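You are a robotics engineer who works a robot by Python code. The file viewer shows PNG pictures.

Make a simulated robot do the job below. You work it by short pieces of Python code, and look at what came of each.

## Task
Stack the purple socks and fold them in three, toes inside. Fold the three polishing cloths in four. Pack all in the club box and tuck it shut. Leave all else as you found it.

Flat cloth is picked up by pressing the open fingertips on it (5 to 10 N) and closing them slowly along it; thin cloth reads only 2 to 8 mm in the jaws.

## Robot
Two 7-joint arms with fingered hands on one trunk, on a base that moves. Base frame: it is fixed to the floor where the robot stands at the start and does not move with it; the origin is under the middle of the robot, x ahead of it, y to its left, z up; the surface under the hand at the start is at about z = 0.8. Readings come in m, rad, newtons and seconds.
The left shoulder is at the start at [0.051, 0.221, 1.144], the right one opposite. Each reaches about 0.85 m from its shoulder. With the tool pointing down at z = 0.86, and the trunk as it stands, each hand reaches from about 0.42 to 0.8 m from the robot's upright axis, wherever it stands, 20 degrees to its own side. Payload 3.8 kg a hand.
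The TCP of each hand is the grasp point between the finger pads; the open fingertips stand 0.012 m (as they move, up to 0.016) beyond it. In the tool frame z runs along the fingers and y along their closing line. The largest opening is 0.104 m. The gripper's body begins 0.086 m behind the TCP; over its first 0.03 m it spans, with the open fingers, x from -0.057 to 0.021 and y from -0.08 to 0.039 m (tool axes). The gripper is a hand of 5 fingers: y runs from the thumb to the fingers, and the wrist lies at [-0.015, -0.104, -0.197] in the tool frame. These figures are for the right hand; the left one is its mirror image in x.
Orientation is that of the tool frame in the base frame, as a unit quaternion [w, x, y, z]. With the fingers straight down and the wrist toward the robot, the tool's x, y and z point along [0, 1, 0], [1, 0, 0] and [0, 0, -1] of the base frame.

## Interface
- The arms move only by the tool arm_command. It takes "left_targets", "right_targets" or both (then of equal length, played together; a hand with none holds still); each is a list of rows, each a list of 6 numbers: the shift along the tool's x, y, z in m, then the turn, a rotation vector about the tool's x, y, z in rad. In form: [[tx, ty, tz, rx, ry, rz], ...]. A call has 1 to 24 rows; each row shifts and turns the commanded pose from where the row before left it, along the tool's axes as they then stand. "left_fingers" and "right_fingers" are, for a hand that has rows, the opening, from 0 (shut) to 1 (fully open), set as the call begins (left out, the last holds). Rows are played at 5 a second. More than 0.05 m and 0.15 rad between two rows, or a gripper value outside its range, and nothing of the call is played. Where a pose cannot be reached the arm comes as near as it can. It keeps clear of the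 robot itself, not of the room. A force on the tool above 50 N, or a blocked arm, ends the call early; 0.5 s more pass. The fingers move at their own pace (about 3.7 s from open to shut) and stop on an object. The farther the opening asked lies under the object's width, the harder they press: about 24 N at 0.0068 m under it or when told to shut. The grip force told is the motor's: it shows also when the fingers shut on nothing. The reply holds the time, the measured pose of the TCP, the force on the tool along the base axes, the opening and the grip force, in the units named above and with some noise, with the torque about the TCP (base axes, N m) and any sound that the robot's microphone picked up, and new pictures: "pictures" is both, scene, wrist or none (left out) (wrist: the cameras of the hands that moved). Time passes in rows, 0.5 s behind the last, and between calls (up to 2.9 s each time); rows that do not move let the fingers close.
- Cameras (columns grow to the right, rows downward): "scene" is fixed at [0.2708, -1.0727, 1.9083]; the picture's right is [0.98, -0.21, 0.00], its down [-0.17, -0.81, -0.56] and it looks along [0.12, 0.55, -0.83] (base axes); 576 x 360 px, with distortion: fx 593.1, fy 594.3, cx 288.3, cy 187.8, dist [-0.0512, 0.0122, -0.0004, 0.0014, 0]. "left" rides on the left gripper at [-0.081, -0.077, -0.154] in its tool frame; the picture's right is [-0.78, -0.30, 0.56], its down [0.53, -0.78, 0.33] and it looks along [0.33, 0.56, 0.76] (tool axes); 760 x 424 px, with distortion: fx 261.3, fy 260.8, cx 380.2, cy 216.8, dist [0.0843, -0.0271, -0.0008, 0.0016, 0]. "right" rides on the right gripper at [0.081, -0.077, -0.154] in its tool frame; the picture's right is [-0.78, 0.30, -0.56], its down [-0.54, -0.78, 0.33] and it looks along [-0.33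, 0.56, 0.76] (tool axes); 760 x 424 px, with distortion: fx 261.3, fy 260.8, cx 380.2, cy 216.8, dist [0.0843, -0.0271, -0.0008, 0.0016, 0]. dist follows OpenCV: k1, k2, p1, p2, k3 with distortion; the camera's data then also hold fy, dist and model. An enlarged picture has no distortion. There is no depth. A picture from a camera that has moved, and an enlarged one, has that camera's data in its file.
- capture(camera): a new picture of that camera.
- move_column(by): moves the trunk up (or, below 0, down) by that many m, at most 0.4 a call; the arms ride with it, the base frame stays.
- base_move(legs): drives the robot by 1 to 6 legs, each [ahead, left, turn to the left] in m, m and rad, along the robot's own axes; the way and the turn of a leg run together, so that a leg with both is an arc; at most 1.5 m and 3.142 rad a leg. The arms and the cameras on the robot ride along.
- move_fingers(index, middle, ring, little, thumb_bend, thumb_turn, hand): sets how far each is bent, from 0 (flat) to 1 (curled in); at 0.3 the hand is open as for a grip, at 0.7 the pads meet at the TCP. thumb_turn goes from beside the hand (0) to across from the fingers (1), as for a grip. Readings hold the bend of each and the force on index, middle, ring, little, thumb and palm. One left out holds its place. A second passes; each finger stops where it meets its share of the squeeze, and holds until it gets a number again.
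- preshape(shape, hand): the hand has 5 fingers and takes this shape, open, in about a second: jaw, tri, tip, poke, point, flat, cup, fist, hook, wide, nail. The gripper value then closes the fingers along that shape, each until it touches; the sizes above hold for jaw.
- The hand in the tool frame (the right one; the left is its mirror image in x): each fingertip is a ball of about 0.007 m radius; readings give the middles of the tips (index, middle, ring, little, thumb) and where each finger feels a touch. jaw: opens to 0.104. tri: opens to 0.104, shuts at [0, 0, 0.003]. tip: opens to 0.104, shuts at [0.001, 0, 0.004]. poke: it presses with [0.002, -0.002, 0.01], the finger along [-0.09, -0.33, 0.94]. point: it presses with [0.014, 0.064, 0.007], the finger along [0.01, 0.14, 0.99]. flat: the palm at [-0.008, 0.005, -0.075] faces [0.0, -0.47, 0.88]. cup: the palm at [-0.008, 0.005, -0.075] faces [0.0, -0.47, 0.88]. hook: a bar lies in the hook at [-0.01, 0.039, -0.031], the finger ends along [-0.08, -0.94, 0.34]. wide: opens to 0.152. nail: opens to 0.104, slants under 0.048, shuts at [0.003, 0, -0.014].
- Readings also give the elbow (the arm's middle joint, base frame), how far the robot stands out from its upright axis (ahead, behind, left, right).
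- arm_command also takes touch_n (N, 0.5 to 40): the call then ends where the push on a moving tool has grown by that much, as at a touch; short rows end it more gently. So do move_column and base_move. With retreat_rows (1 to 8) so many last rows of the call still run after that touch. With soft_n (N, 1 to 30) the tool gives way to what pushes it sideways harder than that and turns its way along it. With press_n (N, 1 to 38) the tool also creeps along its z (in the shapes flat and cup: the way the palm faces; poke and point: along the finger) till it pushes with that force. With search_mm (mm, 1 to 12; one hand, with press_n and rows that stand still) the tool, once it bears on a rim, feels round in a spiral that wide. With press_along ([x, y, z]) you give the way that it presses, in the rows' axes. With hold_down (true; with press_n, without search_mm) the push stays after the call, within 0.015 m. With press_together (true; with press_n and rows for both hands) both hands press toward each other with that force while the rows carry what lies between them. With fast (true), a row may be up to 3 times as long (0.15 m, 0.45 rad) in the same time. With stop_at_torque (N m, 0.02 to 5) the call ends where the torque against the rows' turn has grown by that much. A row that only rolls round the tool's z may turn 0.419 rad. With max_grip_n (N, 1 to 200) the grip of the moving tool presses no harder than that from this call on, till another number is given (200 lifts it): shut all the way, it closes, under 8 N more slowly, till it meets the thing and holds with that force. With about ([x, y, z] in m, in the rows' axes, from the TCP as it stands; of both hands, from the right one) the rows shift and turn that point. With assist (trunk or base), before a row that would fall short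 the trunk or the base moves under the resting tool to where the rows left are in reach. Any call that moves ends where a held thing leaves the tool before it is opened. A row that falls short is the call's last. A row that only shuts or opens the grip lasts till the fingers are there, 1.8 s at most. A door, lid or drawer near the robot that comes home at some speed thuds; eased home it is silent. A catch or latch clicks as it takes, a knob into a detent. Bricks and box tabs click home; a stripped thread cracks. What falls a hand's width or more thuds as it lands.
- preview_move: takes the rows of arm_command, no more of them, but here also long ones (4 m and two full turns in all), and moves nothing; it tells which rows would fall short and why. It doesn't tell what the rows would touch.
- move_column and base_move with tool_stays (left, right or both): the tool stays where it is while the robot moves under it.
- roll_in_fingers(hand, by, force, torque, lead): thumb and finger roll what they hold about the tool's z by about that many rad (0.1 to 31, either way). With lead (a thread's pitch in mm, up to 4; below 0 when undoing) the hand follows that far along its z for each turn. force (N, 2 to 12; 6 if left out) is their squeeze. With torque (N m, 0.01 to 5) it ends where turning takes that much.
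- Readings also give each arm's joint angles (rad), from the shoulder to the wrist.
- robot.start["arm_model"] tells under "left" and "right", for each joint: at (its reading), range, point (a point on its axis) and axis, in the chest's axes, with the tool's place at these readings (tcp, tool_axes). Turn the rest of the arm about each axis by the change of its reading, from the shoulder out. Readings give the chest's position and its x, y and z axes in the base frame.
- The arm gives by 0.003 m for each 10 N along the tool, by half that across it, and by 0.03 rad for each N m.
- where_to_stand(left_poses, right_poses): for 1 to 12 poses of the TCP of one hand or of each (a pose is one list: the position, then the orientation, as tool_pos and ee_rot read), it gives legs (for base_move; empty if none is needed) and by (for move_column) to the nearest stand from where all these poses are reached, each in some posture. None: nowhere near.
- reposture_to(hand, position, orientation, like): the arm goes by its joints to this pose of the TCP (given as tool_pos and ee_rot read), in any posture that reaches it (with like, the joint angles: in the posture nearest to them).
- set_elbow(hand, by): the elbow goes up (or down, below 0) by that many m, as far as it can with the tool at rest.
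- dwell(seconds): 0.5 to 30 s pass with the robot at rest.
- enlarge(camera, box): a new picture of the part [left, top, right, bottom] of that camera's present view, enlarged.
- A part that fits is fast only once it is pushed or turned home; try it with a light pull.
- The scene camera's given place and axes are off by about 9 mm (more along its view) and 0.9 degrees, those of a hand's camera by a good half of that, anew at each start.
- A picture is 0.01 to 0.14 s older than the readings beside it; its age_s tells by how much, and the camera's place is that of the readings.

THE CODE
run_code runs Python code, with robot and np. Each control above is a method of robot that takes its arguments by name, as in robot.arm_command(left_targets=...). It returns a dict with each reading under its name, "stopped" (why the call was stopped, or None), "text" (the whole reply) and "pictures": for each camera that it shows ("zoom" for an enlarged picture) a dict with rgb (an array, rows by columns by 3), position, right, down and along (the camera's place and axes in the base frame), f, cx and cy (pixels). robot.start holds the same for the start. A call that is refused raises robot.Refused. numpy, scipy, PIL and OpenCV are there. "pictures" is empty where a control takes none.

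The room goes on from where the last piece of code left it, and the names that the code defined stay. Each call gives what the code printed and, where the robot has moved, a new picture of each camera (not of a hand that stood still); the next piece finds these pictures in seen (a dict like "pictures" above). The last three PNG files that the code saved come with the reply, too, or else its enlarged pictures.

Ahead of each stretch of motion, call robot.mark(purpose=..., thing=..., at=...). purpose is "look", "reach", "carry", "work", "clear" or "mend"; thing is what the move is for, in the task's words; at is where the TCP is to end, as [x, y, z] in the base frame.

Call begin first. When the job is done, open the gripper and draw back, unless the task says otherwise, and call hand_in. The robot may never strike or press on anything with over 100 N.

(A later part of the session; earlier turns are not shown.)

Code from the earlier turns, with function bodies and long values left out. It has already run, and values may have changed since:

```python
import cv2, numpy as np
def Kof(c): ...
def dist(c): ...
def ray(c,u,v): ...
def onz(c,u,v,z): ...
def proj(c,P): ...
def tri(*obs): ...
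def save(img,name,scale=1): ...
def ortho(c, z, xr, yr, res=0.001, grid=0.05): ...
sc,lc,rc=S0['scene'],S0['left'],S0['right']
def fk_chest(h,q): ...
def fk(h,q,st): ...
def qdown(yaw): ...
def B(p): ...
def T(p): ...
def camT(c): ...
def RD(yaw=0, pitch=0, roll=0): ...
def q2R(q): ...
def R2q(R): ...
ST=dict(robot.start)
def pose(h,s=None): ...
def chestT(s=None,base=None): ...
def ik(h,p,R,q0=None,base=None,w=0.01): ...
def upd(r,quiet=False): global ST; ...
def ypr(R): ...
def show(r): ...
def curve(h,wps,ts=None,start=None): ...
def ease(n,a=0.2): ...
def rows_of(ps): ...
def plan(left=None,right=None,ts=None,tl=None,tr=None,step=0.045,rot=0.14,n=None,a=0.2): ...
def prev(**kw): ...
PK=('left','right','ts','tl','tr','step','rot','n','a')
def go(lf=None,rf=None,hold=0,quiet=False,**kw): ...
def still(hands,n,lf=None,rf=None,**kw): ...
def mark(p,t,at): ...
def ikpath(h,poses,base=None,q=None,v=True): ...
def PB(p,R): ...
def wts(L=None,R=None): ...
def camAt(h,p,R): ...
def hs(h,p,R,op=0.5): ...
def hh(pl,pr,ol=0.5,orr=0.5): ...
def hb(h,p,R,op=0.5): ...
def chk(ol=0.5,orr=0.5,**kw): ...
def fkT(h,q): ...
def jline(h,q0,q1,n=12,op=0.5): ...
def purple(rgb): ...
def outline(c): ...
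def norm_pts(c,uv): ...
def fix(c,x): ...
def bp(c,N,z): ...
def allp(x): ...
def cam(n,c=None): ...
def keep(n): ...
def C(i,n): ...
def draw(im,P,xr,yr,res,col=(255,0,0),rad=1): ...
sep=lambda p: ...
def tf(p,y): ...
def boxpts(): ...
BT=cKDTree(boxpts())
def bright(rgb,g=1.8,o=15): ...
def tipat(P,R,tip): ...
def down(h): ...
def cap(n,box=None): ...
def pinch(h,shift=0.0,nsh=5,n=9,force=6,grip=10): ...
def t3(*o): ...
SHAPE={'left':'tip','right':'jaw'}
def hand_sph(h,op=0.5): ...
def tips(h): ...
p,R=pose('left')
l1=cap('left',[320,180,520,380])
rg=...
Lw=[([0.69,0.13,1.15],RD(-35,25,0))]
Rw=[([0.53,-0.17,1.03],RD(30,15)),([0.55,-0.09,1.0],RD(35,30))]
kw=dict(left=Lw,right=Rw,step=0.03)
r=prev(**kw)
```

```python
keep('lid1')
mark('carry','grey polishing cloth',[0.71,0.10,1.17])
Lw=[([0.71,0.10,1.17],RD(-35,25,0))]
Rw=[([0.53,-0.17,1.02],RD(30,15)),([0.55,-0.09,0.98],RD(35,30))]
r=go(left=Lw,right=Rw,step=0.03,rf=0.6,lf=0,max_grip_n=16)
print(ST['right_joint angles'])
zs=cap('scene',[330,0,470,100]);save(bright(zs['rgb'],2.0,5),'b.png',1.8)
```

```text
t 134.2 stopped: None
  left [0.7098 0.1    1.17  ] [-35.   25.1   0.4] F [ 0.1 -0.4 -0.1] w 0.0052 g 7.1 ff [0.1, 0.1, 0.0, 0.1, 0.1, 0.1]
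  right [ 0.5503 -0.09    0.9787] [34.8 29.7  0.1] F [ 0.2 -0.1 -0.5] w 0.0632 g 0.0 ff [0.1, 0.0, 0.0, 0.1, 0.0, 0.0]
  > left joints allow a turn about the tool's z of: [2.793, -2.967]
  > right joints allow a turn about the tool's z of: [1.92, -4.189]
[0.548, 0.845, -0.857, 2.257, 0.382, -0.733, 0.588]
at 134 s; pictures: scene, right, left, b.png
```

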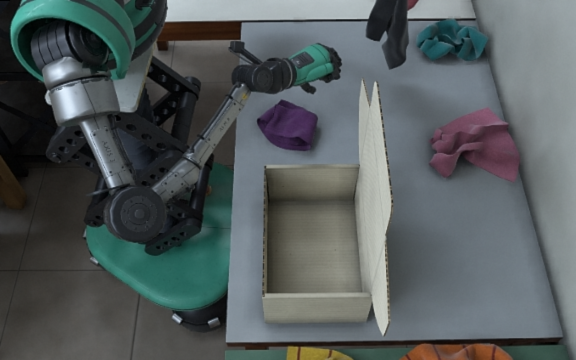

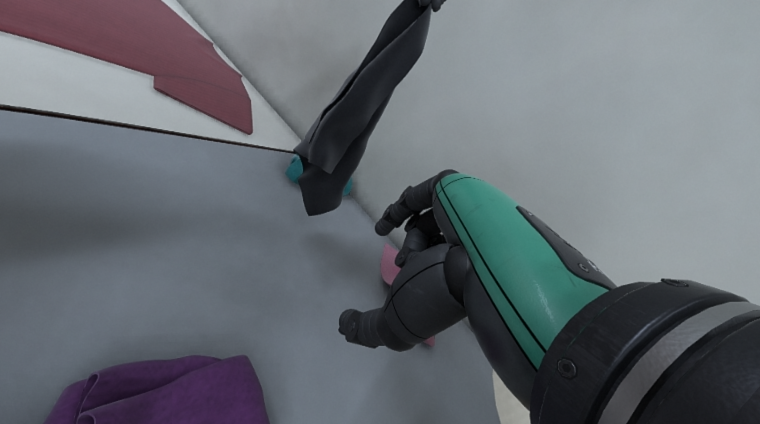

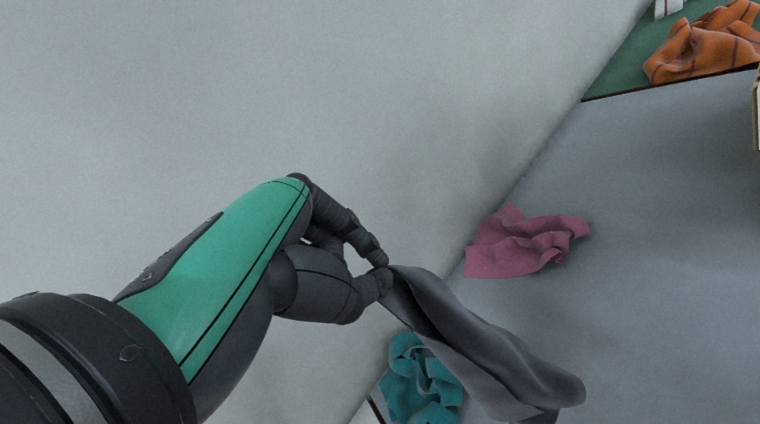

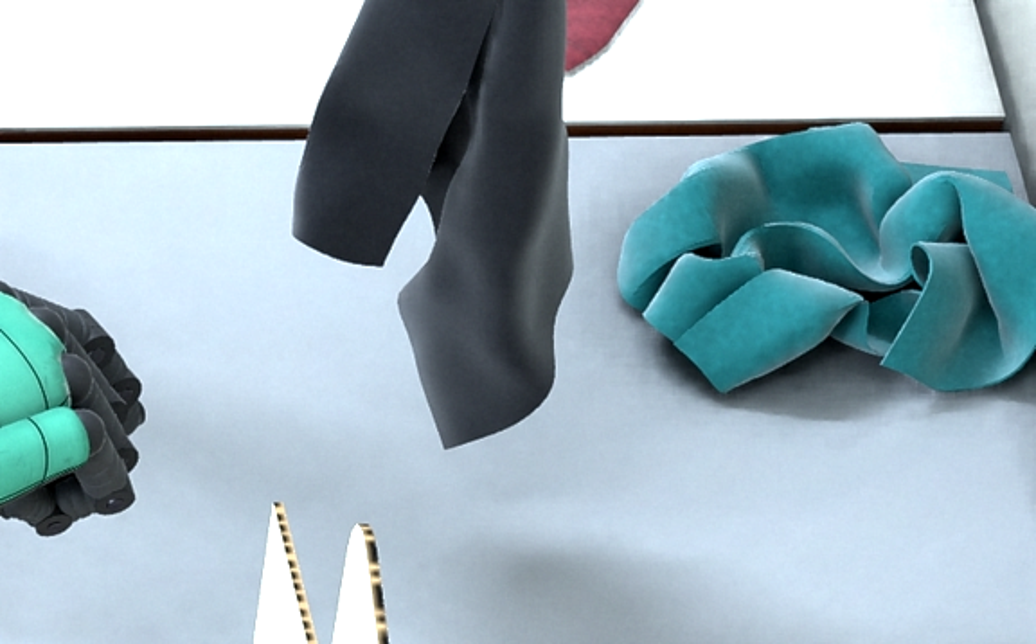

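```python
zr=cap('right',[240,0,480,230]);save(bright(zr['rgb'],3.0,15),'a.png',1.8)
zl=cap('left',[360,230,620,424]);save(bright(zl['rgb'],2.6,15),'b.png',1.6)
zr2=cap('right',[270,110,380,225]);save(bright(zr2['rgb'],3.2,15),'c.png',1.6)
```

```text
at 137 s; pictures: a.png, b.png, c.png
```

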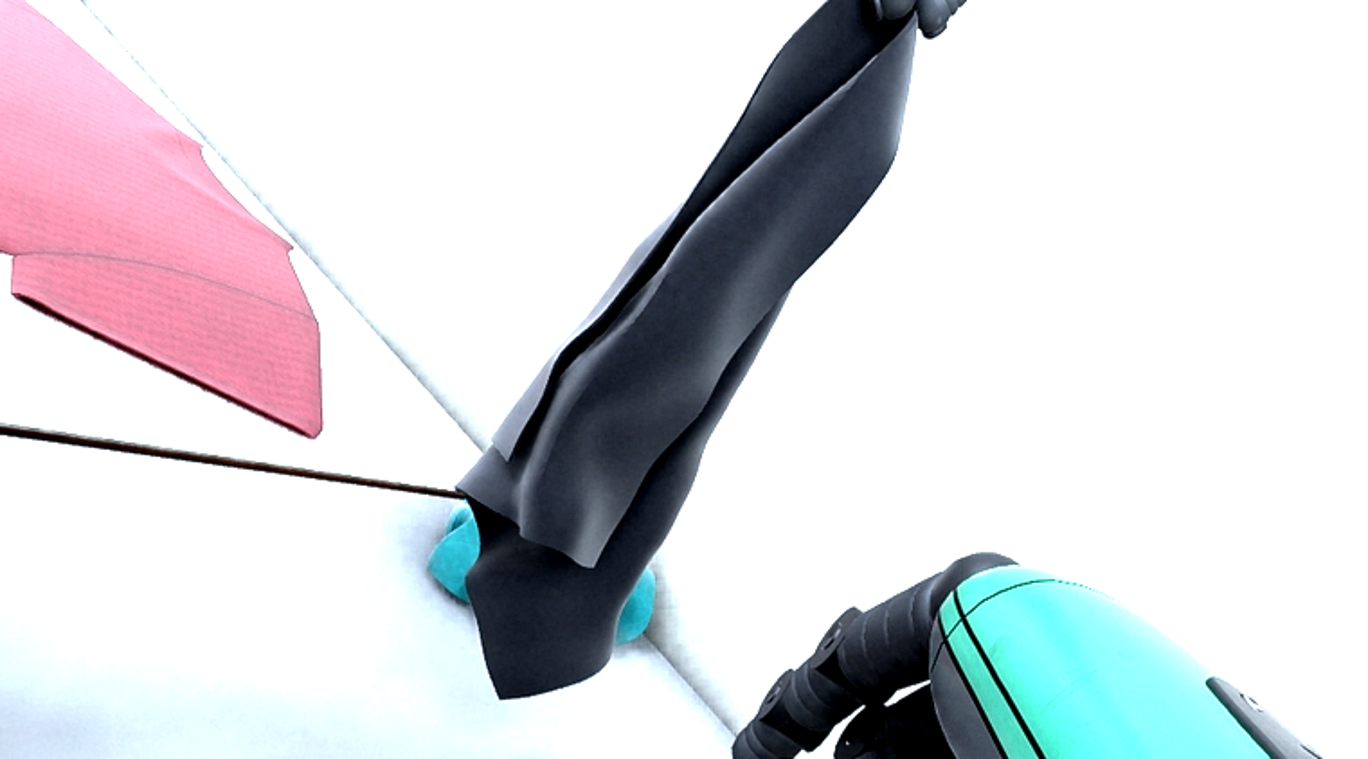

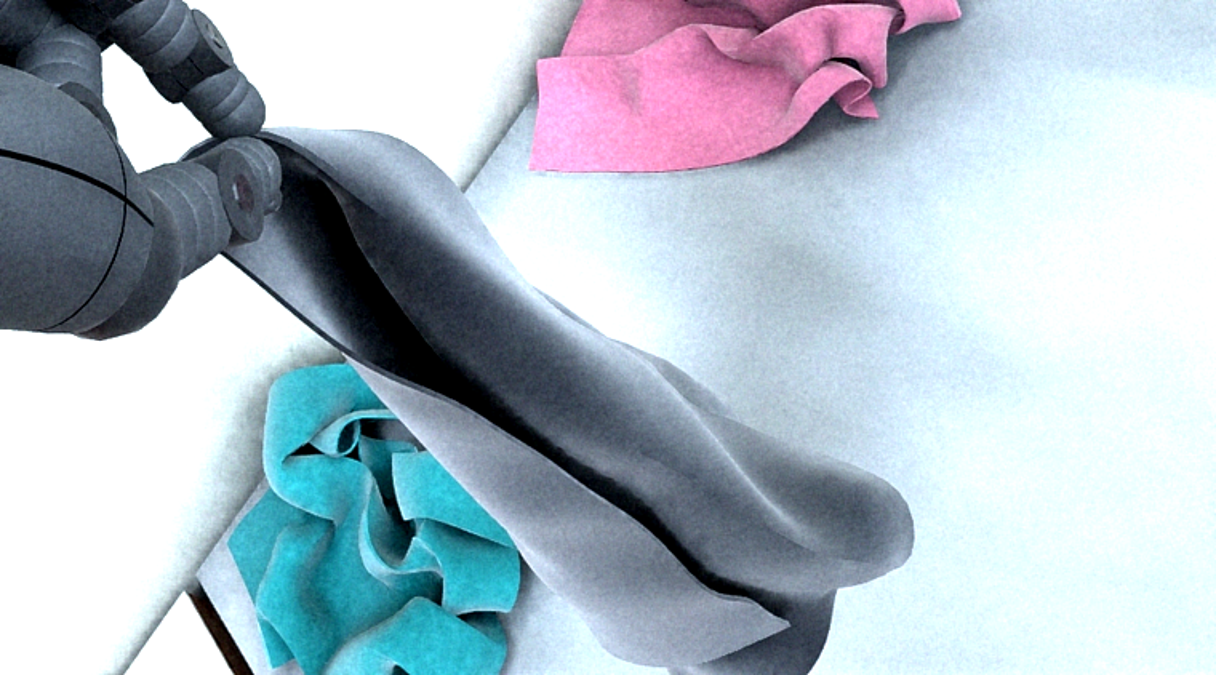

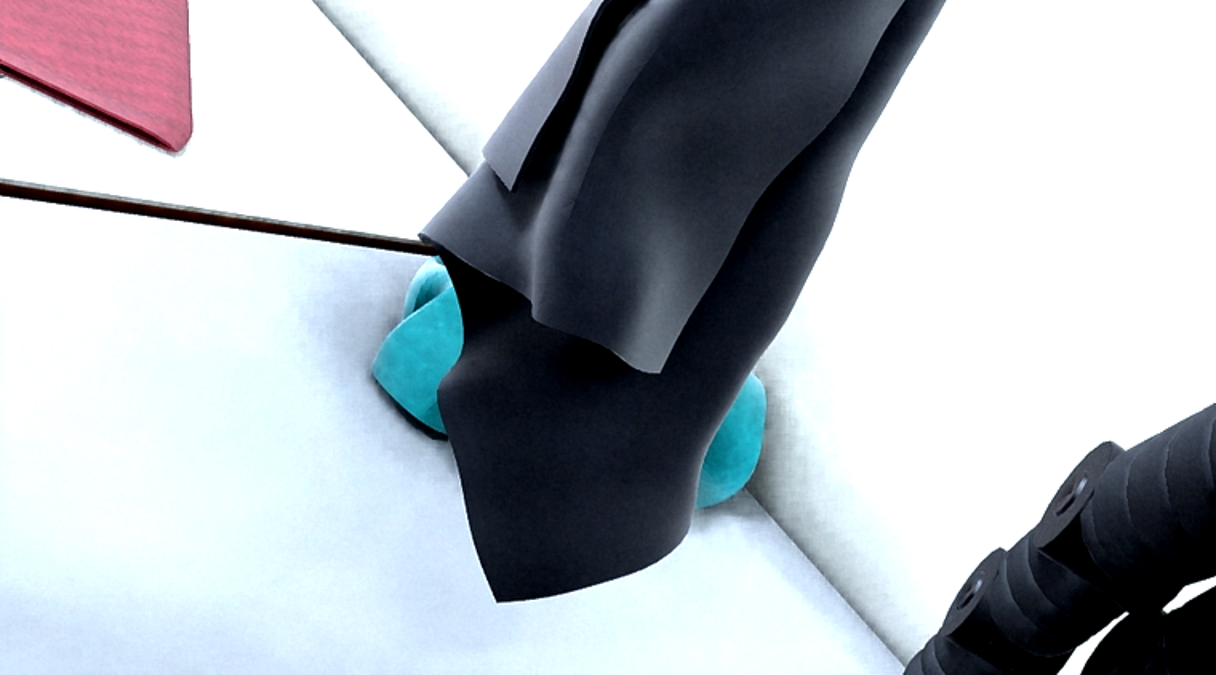

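```python
zs=cap('scene',[345,0,425,75]);save(bright(zs['rgb'],2.8,10),'b.png',2)
zl=cap('left',[480,330,620,424]);save(bright(zl['rgb'],2.6,15),'a.png',1.6)
```

```text
at 137 s; pictures: b.png, a.png
```

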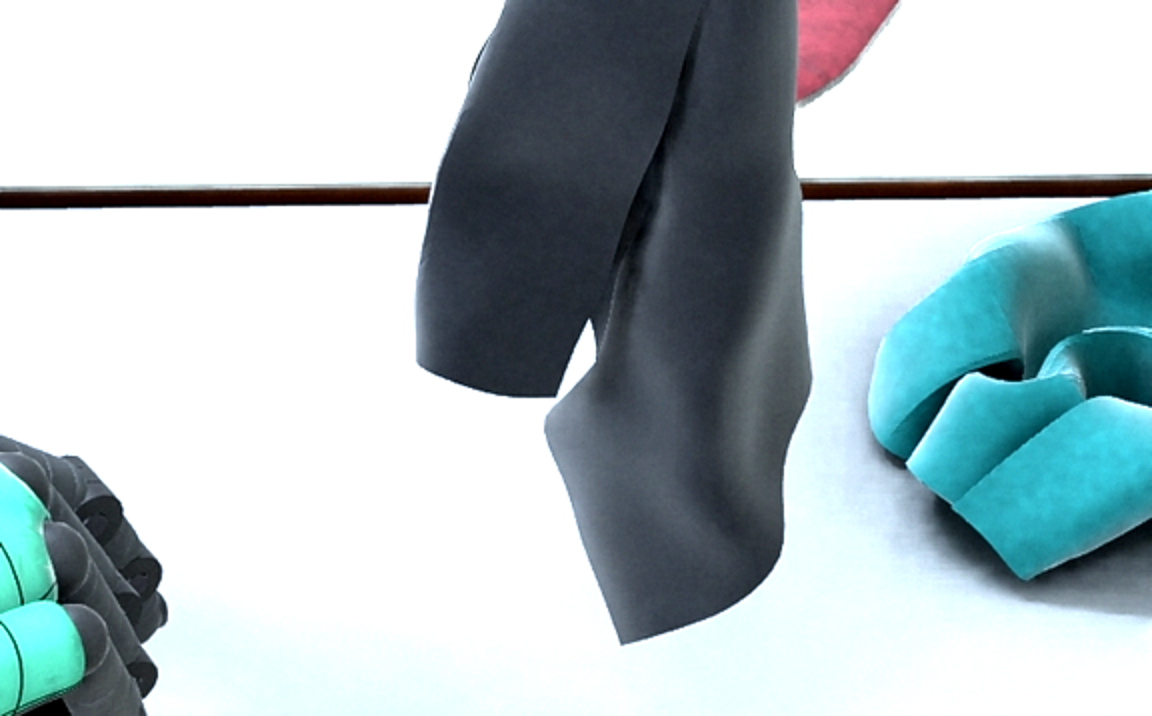

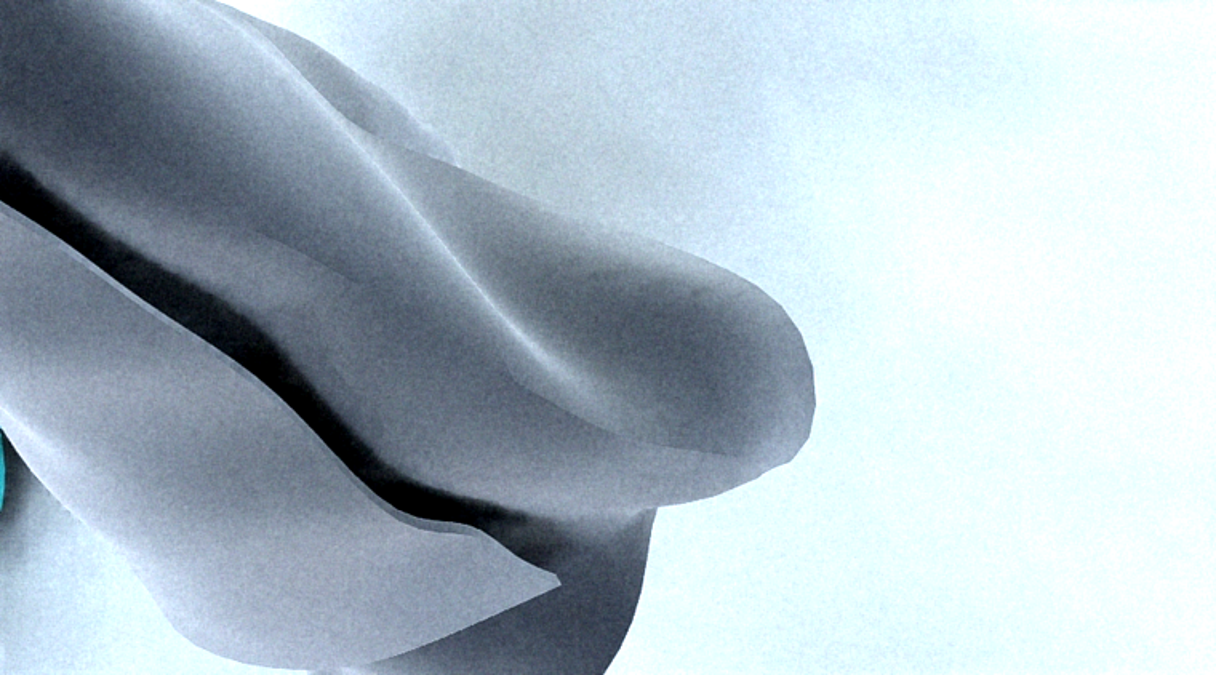

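```python
A,e=t3((zs,2,556,397),(zr2,1.6,660,372));print('A',A,e)
Lw_,e=t3((zs,2,621,644),(zr2,1.6,497,601));print('low',Lw_,e)
Bc,e=t3((zl,1.6,560,582),(zr2,1.6,513,190));print('B',Bc,e)
pp=tips('left').mean(0);print(pp,[np.linalg.norm(x-pp).round(3) for x in(A,Lw_,Bc)])
print('A in left',proj(zl,A)*1.6)
print('flap near',t3((zs,2,417,360),(zr2,1.6,535,318)),t3((zl,1.6,815,400),(zs,2,470,388)))
print('edge up',t3((zs,2,630,210),(zr2,1.6,765,190)))
print(proj(zr,pp)*1.8)
```

```text
A [0.6968 0.0648 0.9376] [0.0009, 0.0009]
low [0.7281 0.0793 0.8378] [0.0007, 0.0007]
B [0.6716 0.1062 0.9537] [0.0024, 0.0024]
[0.71   0.0978 1.1679] [np.float64(0.233), np.float64(0.331), np.float64(0.218)]
A in left [[579.1243 251.6102]]
flap near (array([0.6633, 0.0786, 0.9383]), [0.0016, 0.0016]) (array([0.6705, 0.065 , 0.9372]), [0.0052, 0.0052])
edge up (array([0.7102, 0.0789, 0.9839]), [0.0007, 0.0007])
[[939.1703  -2.0334]]
at 137 s; pictures: none, as the robot has not moved
```

```python
print(RD(0,0,70))
Lw=[([0.67,0.145,1.17],RD(-90,20,10))]
Rw=[([0.6,-0.02,0.97],RD(15,10,45)),([0.635,0.05,0.955],RD(0,0,72))]
kw=dict(left=Lw,right=Rw,step=0.025,rot=0.11)
chk(0,0.35,**kw);r=prev(**kw)
if 'every row' in r['text']:
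    mark('reach','grey polishing cloth',Rw[-1][0])
    r=go(rf=0.35,hold=2,**kw)
    print(ST['right_joint angles'])
```

```text
[[ 0.      1.      0.    ]
 [ 0.342   0.      0.9397]
 [ 0.9397  0.     -0.342 ]]
hand-hand [0.252, 0.25, 0.247, 0.241, 0.235, 0.229, 0.223, 0.218, 0.215, 0.212, 0.21, 0.209, 0.209, 0.209, 0.21, 0.211, 0.211]
min box L 0.303 R 0.021 min z L 1.156 R 0.913
16 rows: every row is in reach
left fingertips at the last pose, as now bent (base frame): [[0.682, 0.001, 1.17], [0.687, 0.032, 1.225], [0.704, 0.035, 1.233], [0.715, 0.035, 1.24], [0.687, 0.015, 1.166]]
right fingertips at the last pose, as now bent (base frame): [[0.67, -0.08, 0.954], [0.619, -0.122, 0.961], [0.613, -0.134, 0.949], [0.61, -0.143, 0.94], [0.594, -0.066, 0.954]]
t 140.5 stopped: None
  left [0.6696 0.145  1.1706] [-89.8  20.2   9.8] F [ 0.6  0.2 -0.5] w 0.0052 g 7.5 ff [0.1, 0.0, 0.0, 0.0, 0.1, 0.0]
  right [0.6345 0.0499 0.9547] [-0.  -0.  71.7] F [ 0.1  1.2 -1.4] w 0.0352 g 0.1 ff [0.1, 0.1, 0.0, 0.1, 0.0, 0.0]
  > left joints allow a turn about the tool's z of: [0.873, -4.189]
  > right joints allow a turn about the tool's z of: [2.443, 0.0]
[0.579, 0.295, -0.806, 1.543, 1.091, -0.445, 0.833]
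at 141 s; pictures: scene, right, left
```

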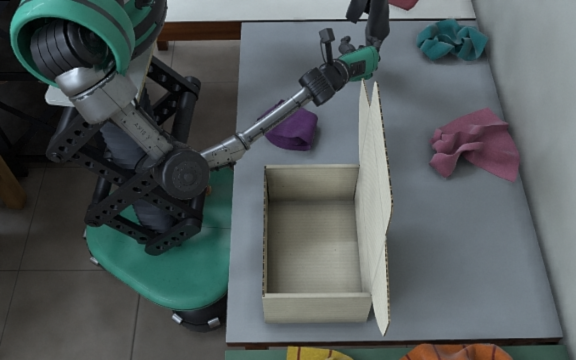

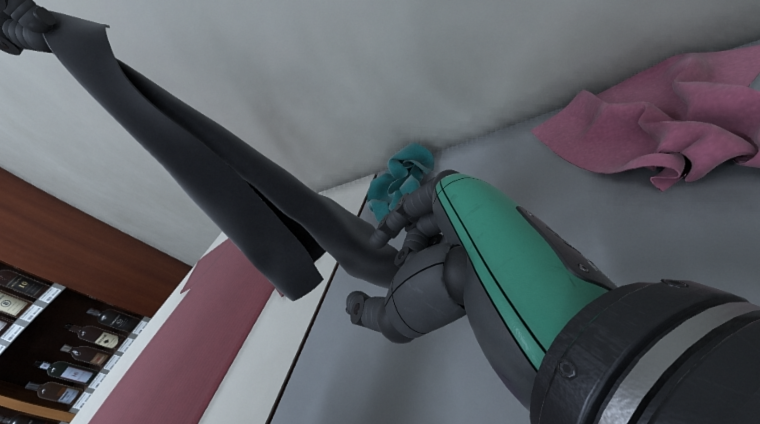

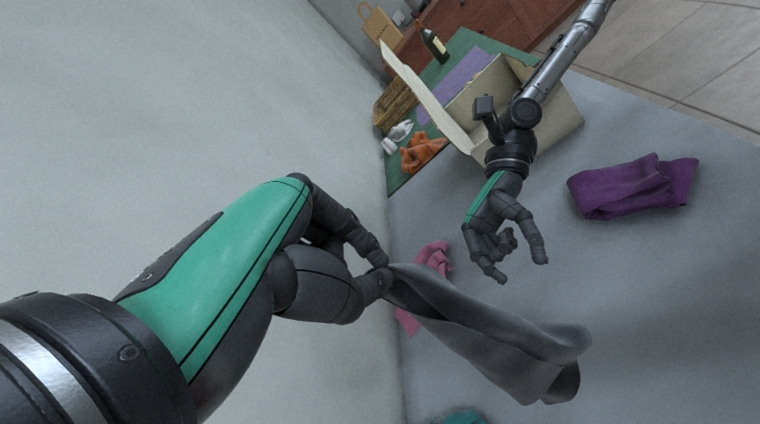

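```python
zs=cap('scene',[325,0,405,75]);save(bright(zs['rgb'],2.8,10),'a.png',2)
zr=cap('right',[220,170,430,340]);save(bright(zr['rgb'],3.0,10),'b.png',1.6)
zl=cap('left',[460,230,640,420]);save(bright(zl['rgb'],2.6,15),'c.png',1.6)
```

```text
at 142 s; pictures: a.png, b.png, c.png
```

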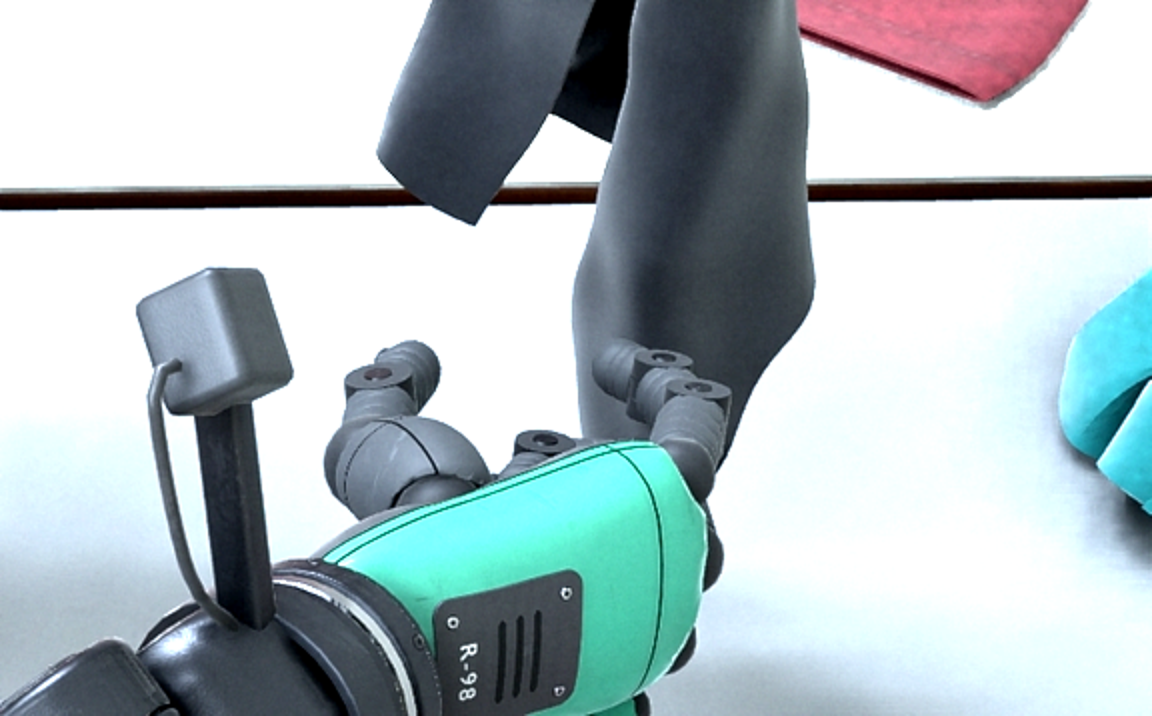

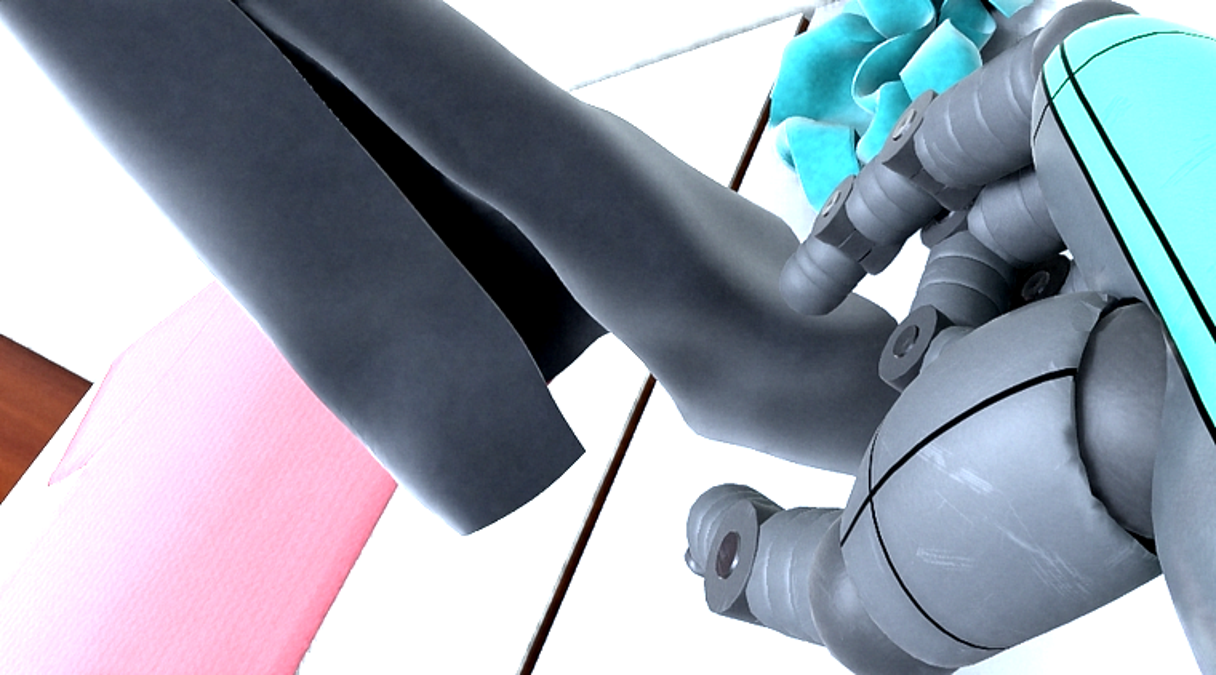

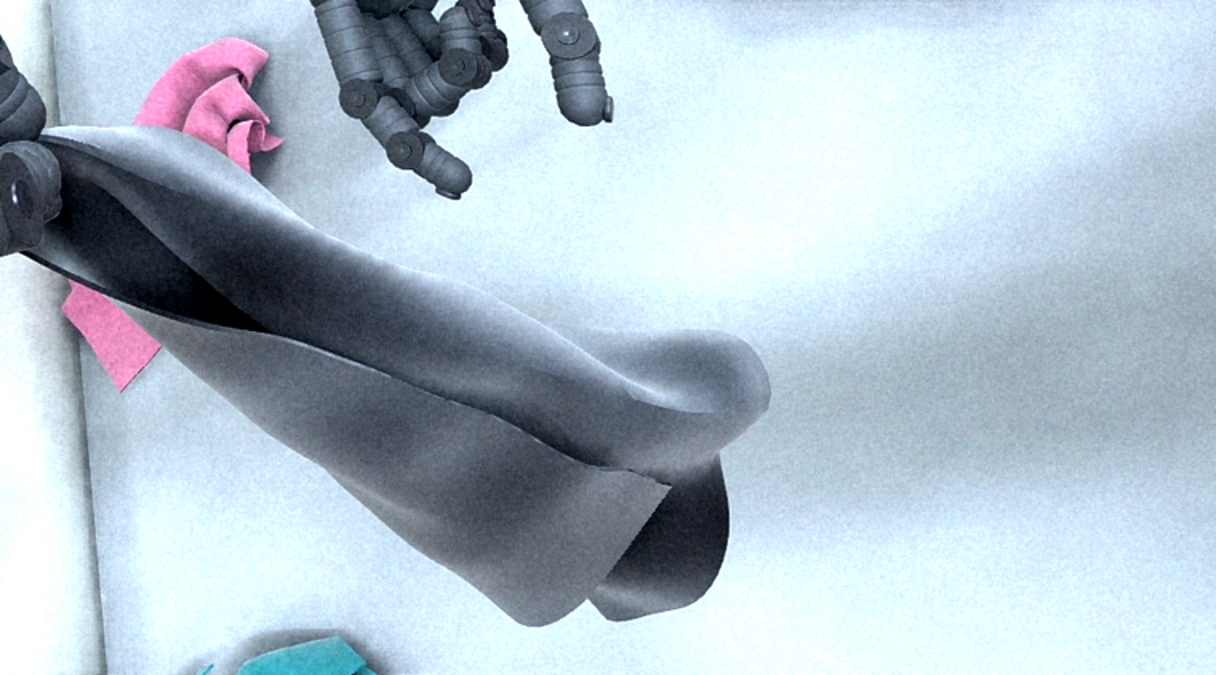

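```python
A,e=t3((zs,2,475,225),(zr,1.6,585,451));print('A',A,e)
print('bottom edge end',t3((zs,2,378,153),(zr,1.6,467,534)))
print('edge up',t3((zs,2,548,115),(zr,1.6,510,322)))
print('idx',t3((zs,2,617,362),(zr,1.6,812,280),(zl,1.6,453,177)),'thumb',t3((zs,2,415,365),(zr,1.6,722,520),(zl,1.6,580,100)))
print(tips('right'))
print('A in left',proj(zl,A)*1.6)
```

```text
A [0.6316 0.1202 0.9457] [0.0021, 0.0021]
bottom edge end (array([0.6068, 0.1322, 0.9574]), [0.0013, 0.0013])
edge up (array([0.6474, 0.1252, 0.9755]), [0.0017, 0.0017])
idx (array([0.663 , 0.0596, 0.955 ]), [0.0019, 0.0019, 0.0002]) thumb (array([0.6125, 0.0581, 0.9565]), [0.0022, 0.0023, 0.0002])
[[0.6591 0.0532 0.9531]
 [0.6083 0.0525 0.9536]]
A in left [[637.5737 304.9389]]
at 142 s; pictures: none, as the robot has not moved
```

```python
def armclr(h,poses,every=2):
    q=None;m=9
    for p,R in poses[::every]+[poses[-1]]:
        q,e1,e2,pts=ik(h,p,R,q)
        seg=np.vstack([np.linspace(pts[3],pts[5],12),np.linspace(pts[2],pts[3],8)])
        m=min(m,(BT.query(seg)[0]-0.04).min())
    return round(float(m),3),q.round(2)
def chk(ol=0.5,orr=0.5,**kw):
    RW,PS=plan(**kw);n=len(next(iter(PS.values())))
    L=PS.get('left',[pose('left')]*n);Rr=PS.get('right',[pose('right')]*n)
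    print('hand-hand %.3f'%min(hh(a,b,ol,orr) for a,b in zip(L,Rr)),'| box L %.3f R %.3f'%(min(hb('left',*a,ol) for a in L),min(hb('right',*a,orr) for a in Rr)),
          '| min z L %.3f R %.3f'%tuple(min((hs(h,*a,o)[0][:,2]-hs(h,*a,o)[1]).min() for a in Q) for h,Q,o in(('left',L,ol),('right',Rr,orr))),'| arm',{h:armclr(h,PS[h],3) for h in PS})
def pv(**kw):
    RW,PS=plan(**kw);n=len(next(iter(RW.values())))
    if n>24:
        idx=np.linspace(0,n,25).round().astype(int);RW={h:rows_of([PS[h][i] for i in idx]) for h in PS}
    r=robot.preview_move(**{h+'_targets':v for h,v in RW.items()})
    print(n,'rows:',' | '.join(l for l in r['text'].split('\n') if 'fingertips' not in l));return 'every row' in r['text']
Ra=RD(32,0,65)
P=np.array([0.6273,0.1265,0.961])-np.array([0.003,0.003,0.002])
Pt=P-Ra[:,2]*0.002
Rw=[(Pt-Ra[:,2]*0.035,Ra),(Pt,Ra)]
kw=dict(right=Rw,step=0.016,rot=0.11,ts=[0.6,1])
chk(0,0.35,**kw)
if pv(**kw):
    mark('reach','grey polishing cloth',Pt)
    r=go(**kw)
    zs=cap('scene',[325,0,405,75]);save(bright(zs['rgb'],2.8,10),'a.png',2)
    zr=cap('right',[280,180,450,350]);save(bright(zr['rgb'],3.0,10),'b.png',1.6)
    zl=cap('left',[460,230,640,420]);save(bright(zl['rgb'],2.6,15),'c.png',1.6)
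```

```text
hand-hand 0.141 | box L 0.329 R -0.007 | min z L 1.157 R 0.913 | arm {'right': (-0.008, array([ 0.9 , -0.05, -0.75,  0.92,  1.62, -0.97,  0.02]))}
16 rows: every row is in reach
t 145.4 stopped: None
  left [0.6698 0.1451 1.1704] [-89.8  20.2   9.8] F [ 0.6  0.2 -0.5] w 0.0052 g 6.9 ff [0.1, 0.0, 0.0, 0.0, 0.0, 0.0]
  right [0.6257 0.123  0.9602] [32.1  0.3 64.9] F [ 0.1  1.6 -0.6] w 0.0352 g 0.1 ff [0.1, 0.0, 0.1, 0.0, 0.1, 0.0]
  > right joints allow a turn about the tool's z of: [1.396, -0.524]
at 146 s; pictures: scene, right, a.png, b.png, c.png
```

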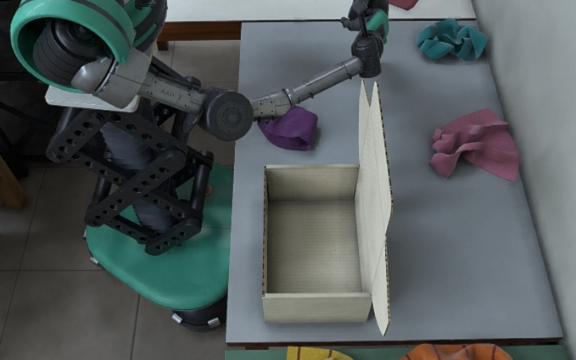

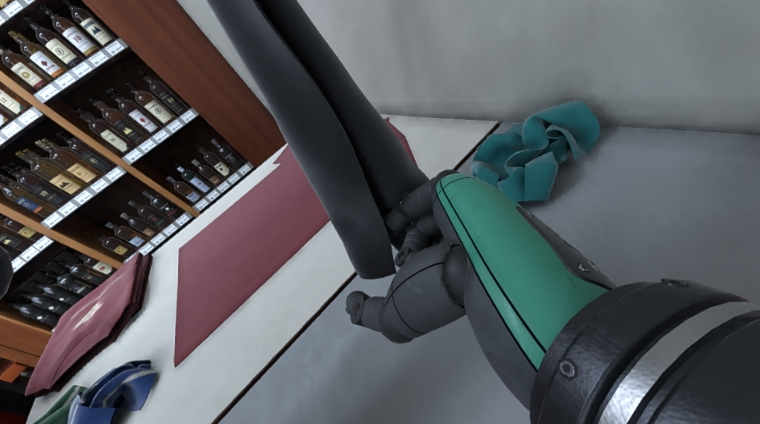

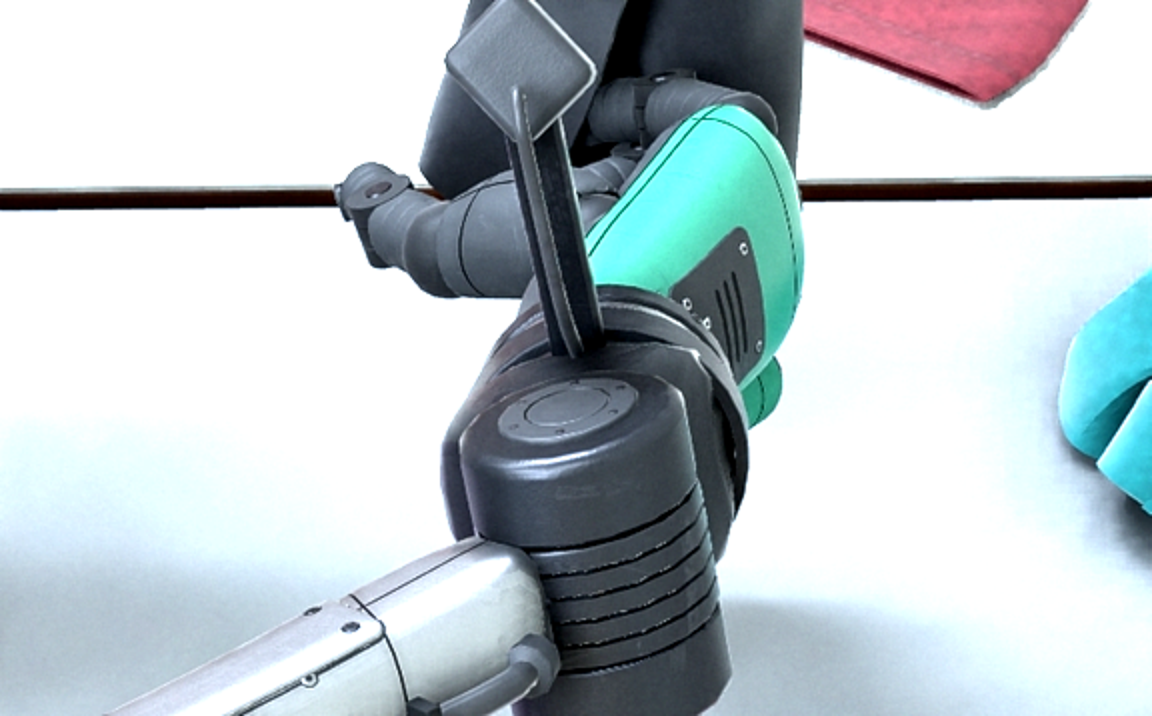

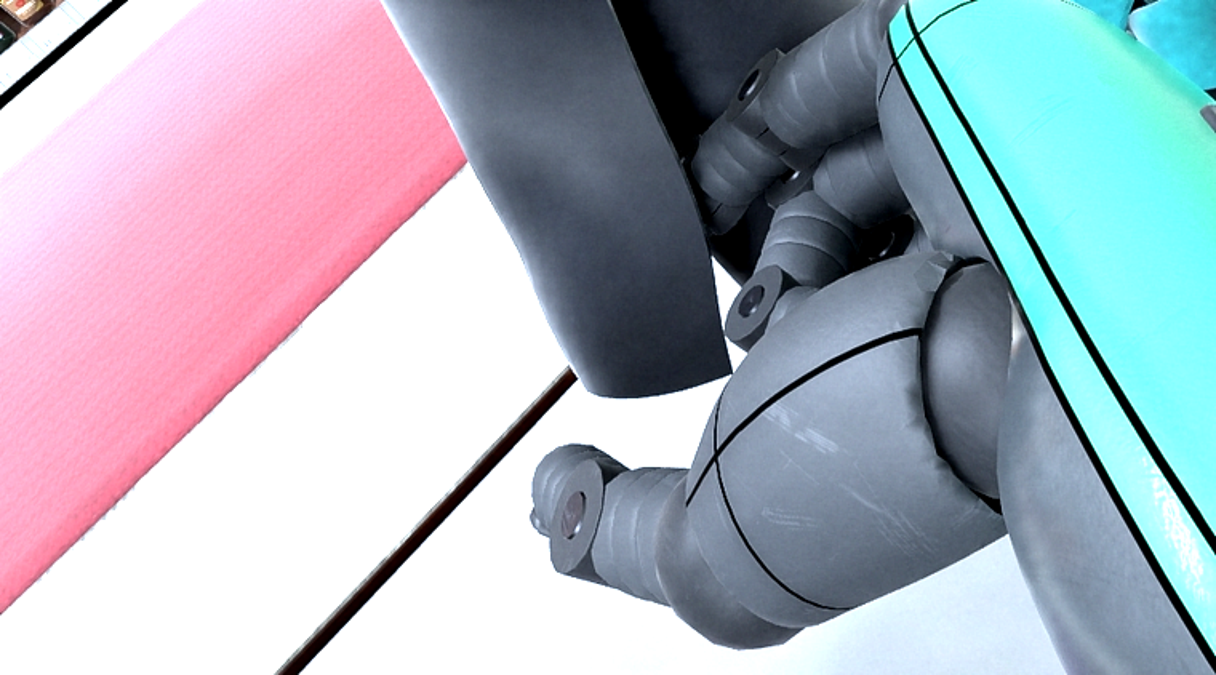

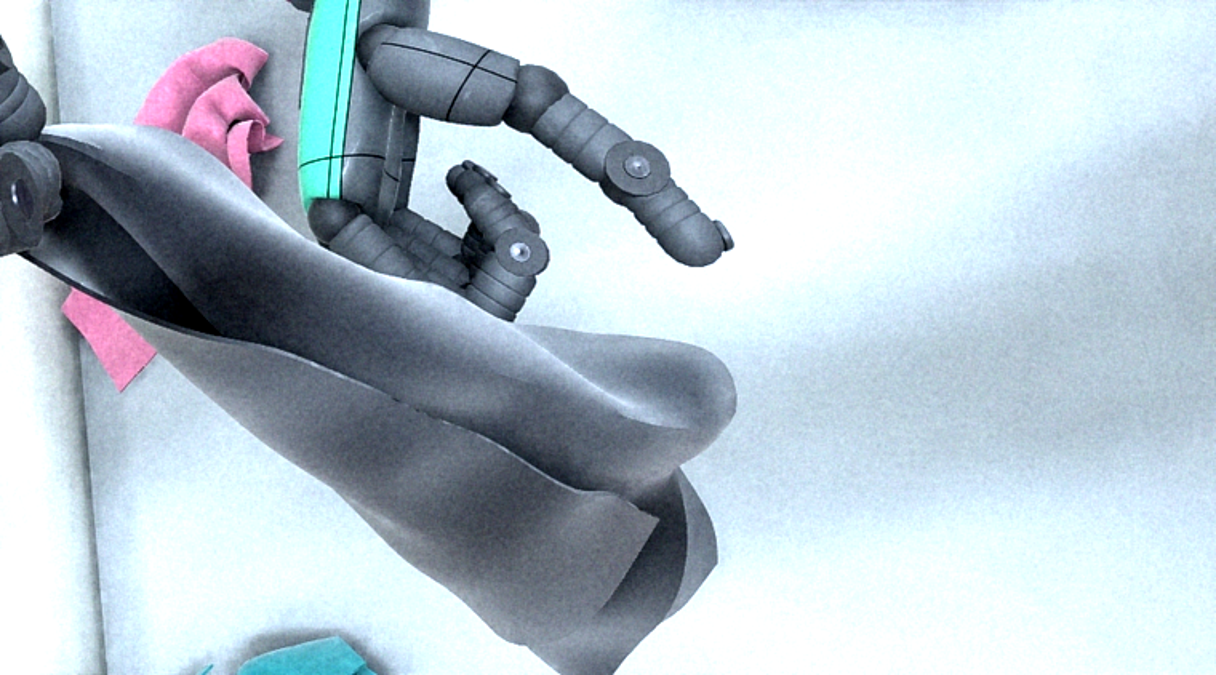

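```python
mark('work','grey polishing cloth',pose('right')[0])
r=still(['right'],8,rf=0,max_grip_n=16)
print(ST['right_fingertips'])
zr=cap('right',[280,180,450,350]);save(bright(zr['rgb'],3.0,10),'b.png',1.6)
s1=cap('scene');a_=np.asarray(sc['rgb'])[70:345,250:400];b_=np.asarray(s1['rgb'])[70:345,250:400]
save(np.hstack([a_,b_,np.clip(np.abs(a_.astype(int)-b_)*4,0,255)]),'a.png',2.5)
```

```text
t 148.7 stopped: None
  left [0.6698 0.1451 1.1704] [-89.8  20.2   9.7] F [ 0.6  0.2 -0.6] w 0.0052 g 7.6 ff [0.0, 0.0, 0.0, 0.0, 0.0, 0.0]
  right [0.6259 0.1228 0.9603] [32.1  0.3 64.9] F [ 0.2  1.7 -0.5] w 0.0 g 15.6 ff [0.0, 0.0, 0.1, 0.0, 0.0, 0.0]
  > right joints allow a turn about the tool's z of: [1.396, -0.524]
[[0.0023, 0.0031, 0.0038], [-0.0092, -0.0028, -0.0582], [-0.0248, -0.006, -0.0646], [-0.0366, -0.0062, -0.0701], [-0.0027, -0.0059, 0.0028]]
at 149 s; pictures: scene, right, b.png, a.png
```

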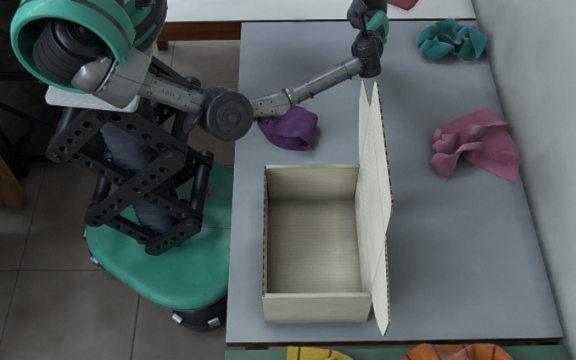

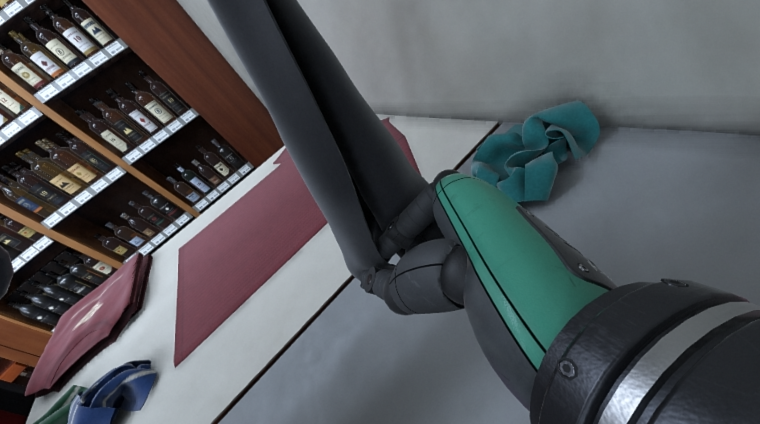

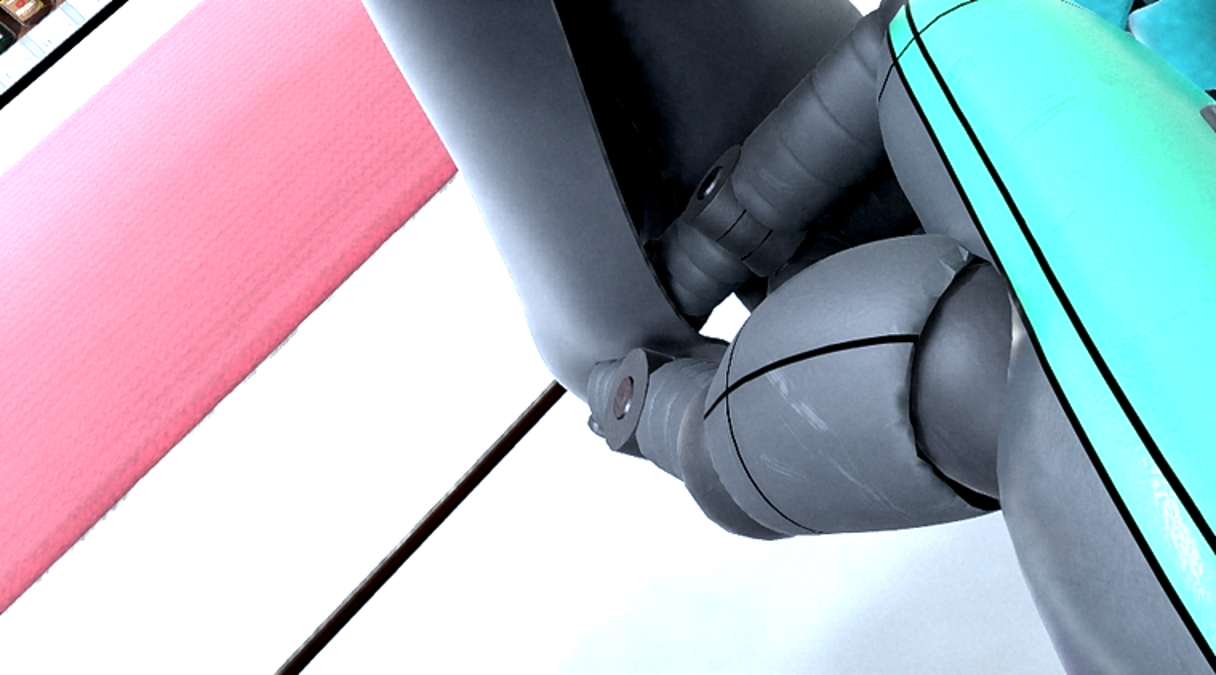

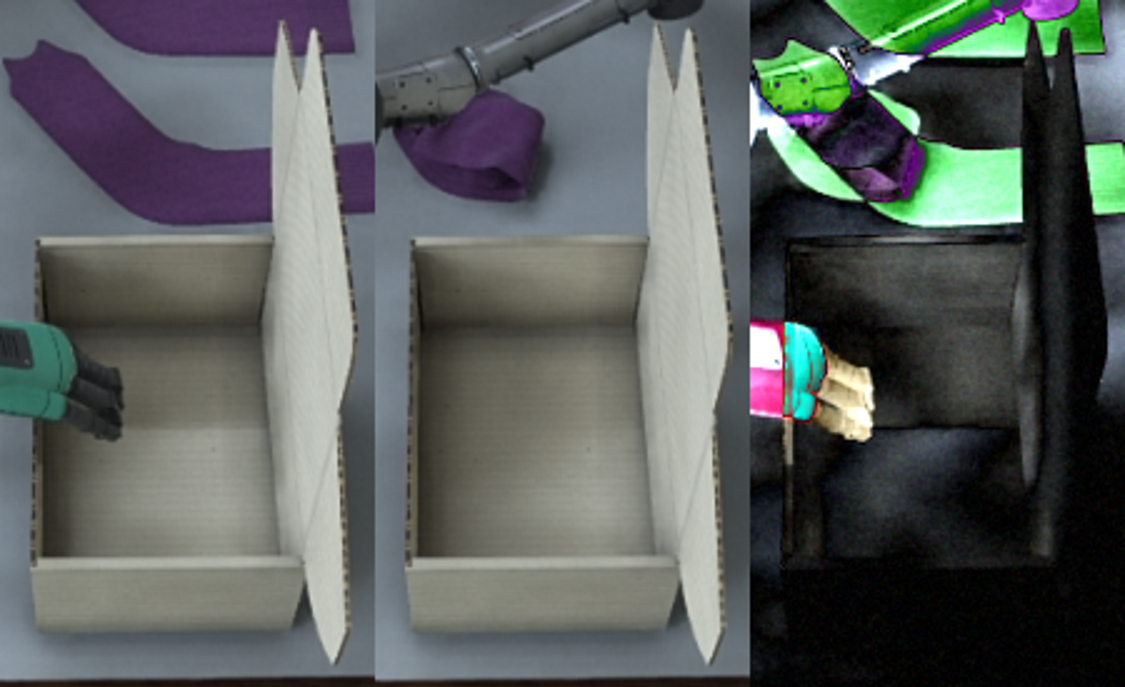

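```python
def chk(ol=0.5,orr=0.5,lim=0.012,**kw):
    RW,PS=plan(**kw);n=len(next(iter(PS.values())))
    L=PS.get('left',[pose('left')]*n);Rr=PS.get('right',[pose('right')]*n)
    a=min(hh(a,b,ol,orr) for a,b in zip(L,Rr));bl=min(hb('left',*a_,ol) for a_ in L);br=min(hb('right',*a_,orr) for a_ in Rr)
    zz=tuple(min((hs(h,*a_,o)[0][:,2]-hs(h,*a_,o)[1]).min() for a_ in Q) for h,Q,o in(('left',L,ol),('right',Rr,orr)))
    ar={h:armclr(h,PS[h],3) for h in PS}
    print('hand-hand %.3f | box L %.3f R %.3f'%(a,bl,br),'| min z L %.3f R %.3f'%zz,'| arm',ar)
    return min(a,bl,br,*[v[0] for v in ar.values()])>lim
def do(purpose,thing,ol=0.3,orr=0.3,lim=0.012,**kw):
    pk={k:kw[k] for k in PK if k in kw}
    if not(chk(ol,orr,lim,**pk) and pv(**pk)): print('NOT MOVED');return None
    w=kw.get('left') or kw.get('right');at=[x[0] for x in w if x[0] is not None][-1]
    mark(purpose,thing,at);return go(**kw)
GREY='grey polishing cloth'
Lw=[([0.665,0.2,1.125],RD(-55,22,0)),([0.655,0.25,1.07],RD(-18,25,-12))]
Rw=[([0.635,0.085,1.0],RD(20,12,40)),([0.655,0.038,1.07],RD(15,25,12))]
r=do('work',GREY,0,0,left=Lw,right=Rw,step=0.02,rot=0.1,ts=[0.5,1],hold=2)
```

```text
hand-hand 0.130 | box L 0.329 R 0.041 | min z L 1.056 R 0.924 | arm {'left': (0.491, array([ 0.27,  0.66,  0.3 ,  1.95,  1.11, -1.22, -0.12])), 'right': (0.026, array([ 1.  ,  0.24, -0.97,  1.79,  0.32, -1.15,  0.88]))}
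16 rows: every row is in reach
t 153.4 stopped: None
  left [0.6552 0.2488 1.0697] [-17.9  25.4 -11.9] F [ 0.2 -2.8  0.2] w 0.0056 g 16.0 ff [0.0, 0.0, 0.1, 0.0, 0.1, 0.0]
  right [0.6546 0.0387 1.0693] [15.2 24.8 11.9] F [ 0.1  3.1 -1. ] w 0.0 g 15.7 ff [0.0, 0.0, 0.0, 0.1, 0.0, 0.1]
  > left joints allow a turn about the tool's z of: [2.967, -1.571]
  > right joints allow a turn about the tool's z of: [2.443, -2.793]
at 153 s; pictures: scene, right, left
```

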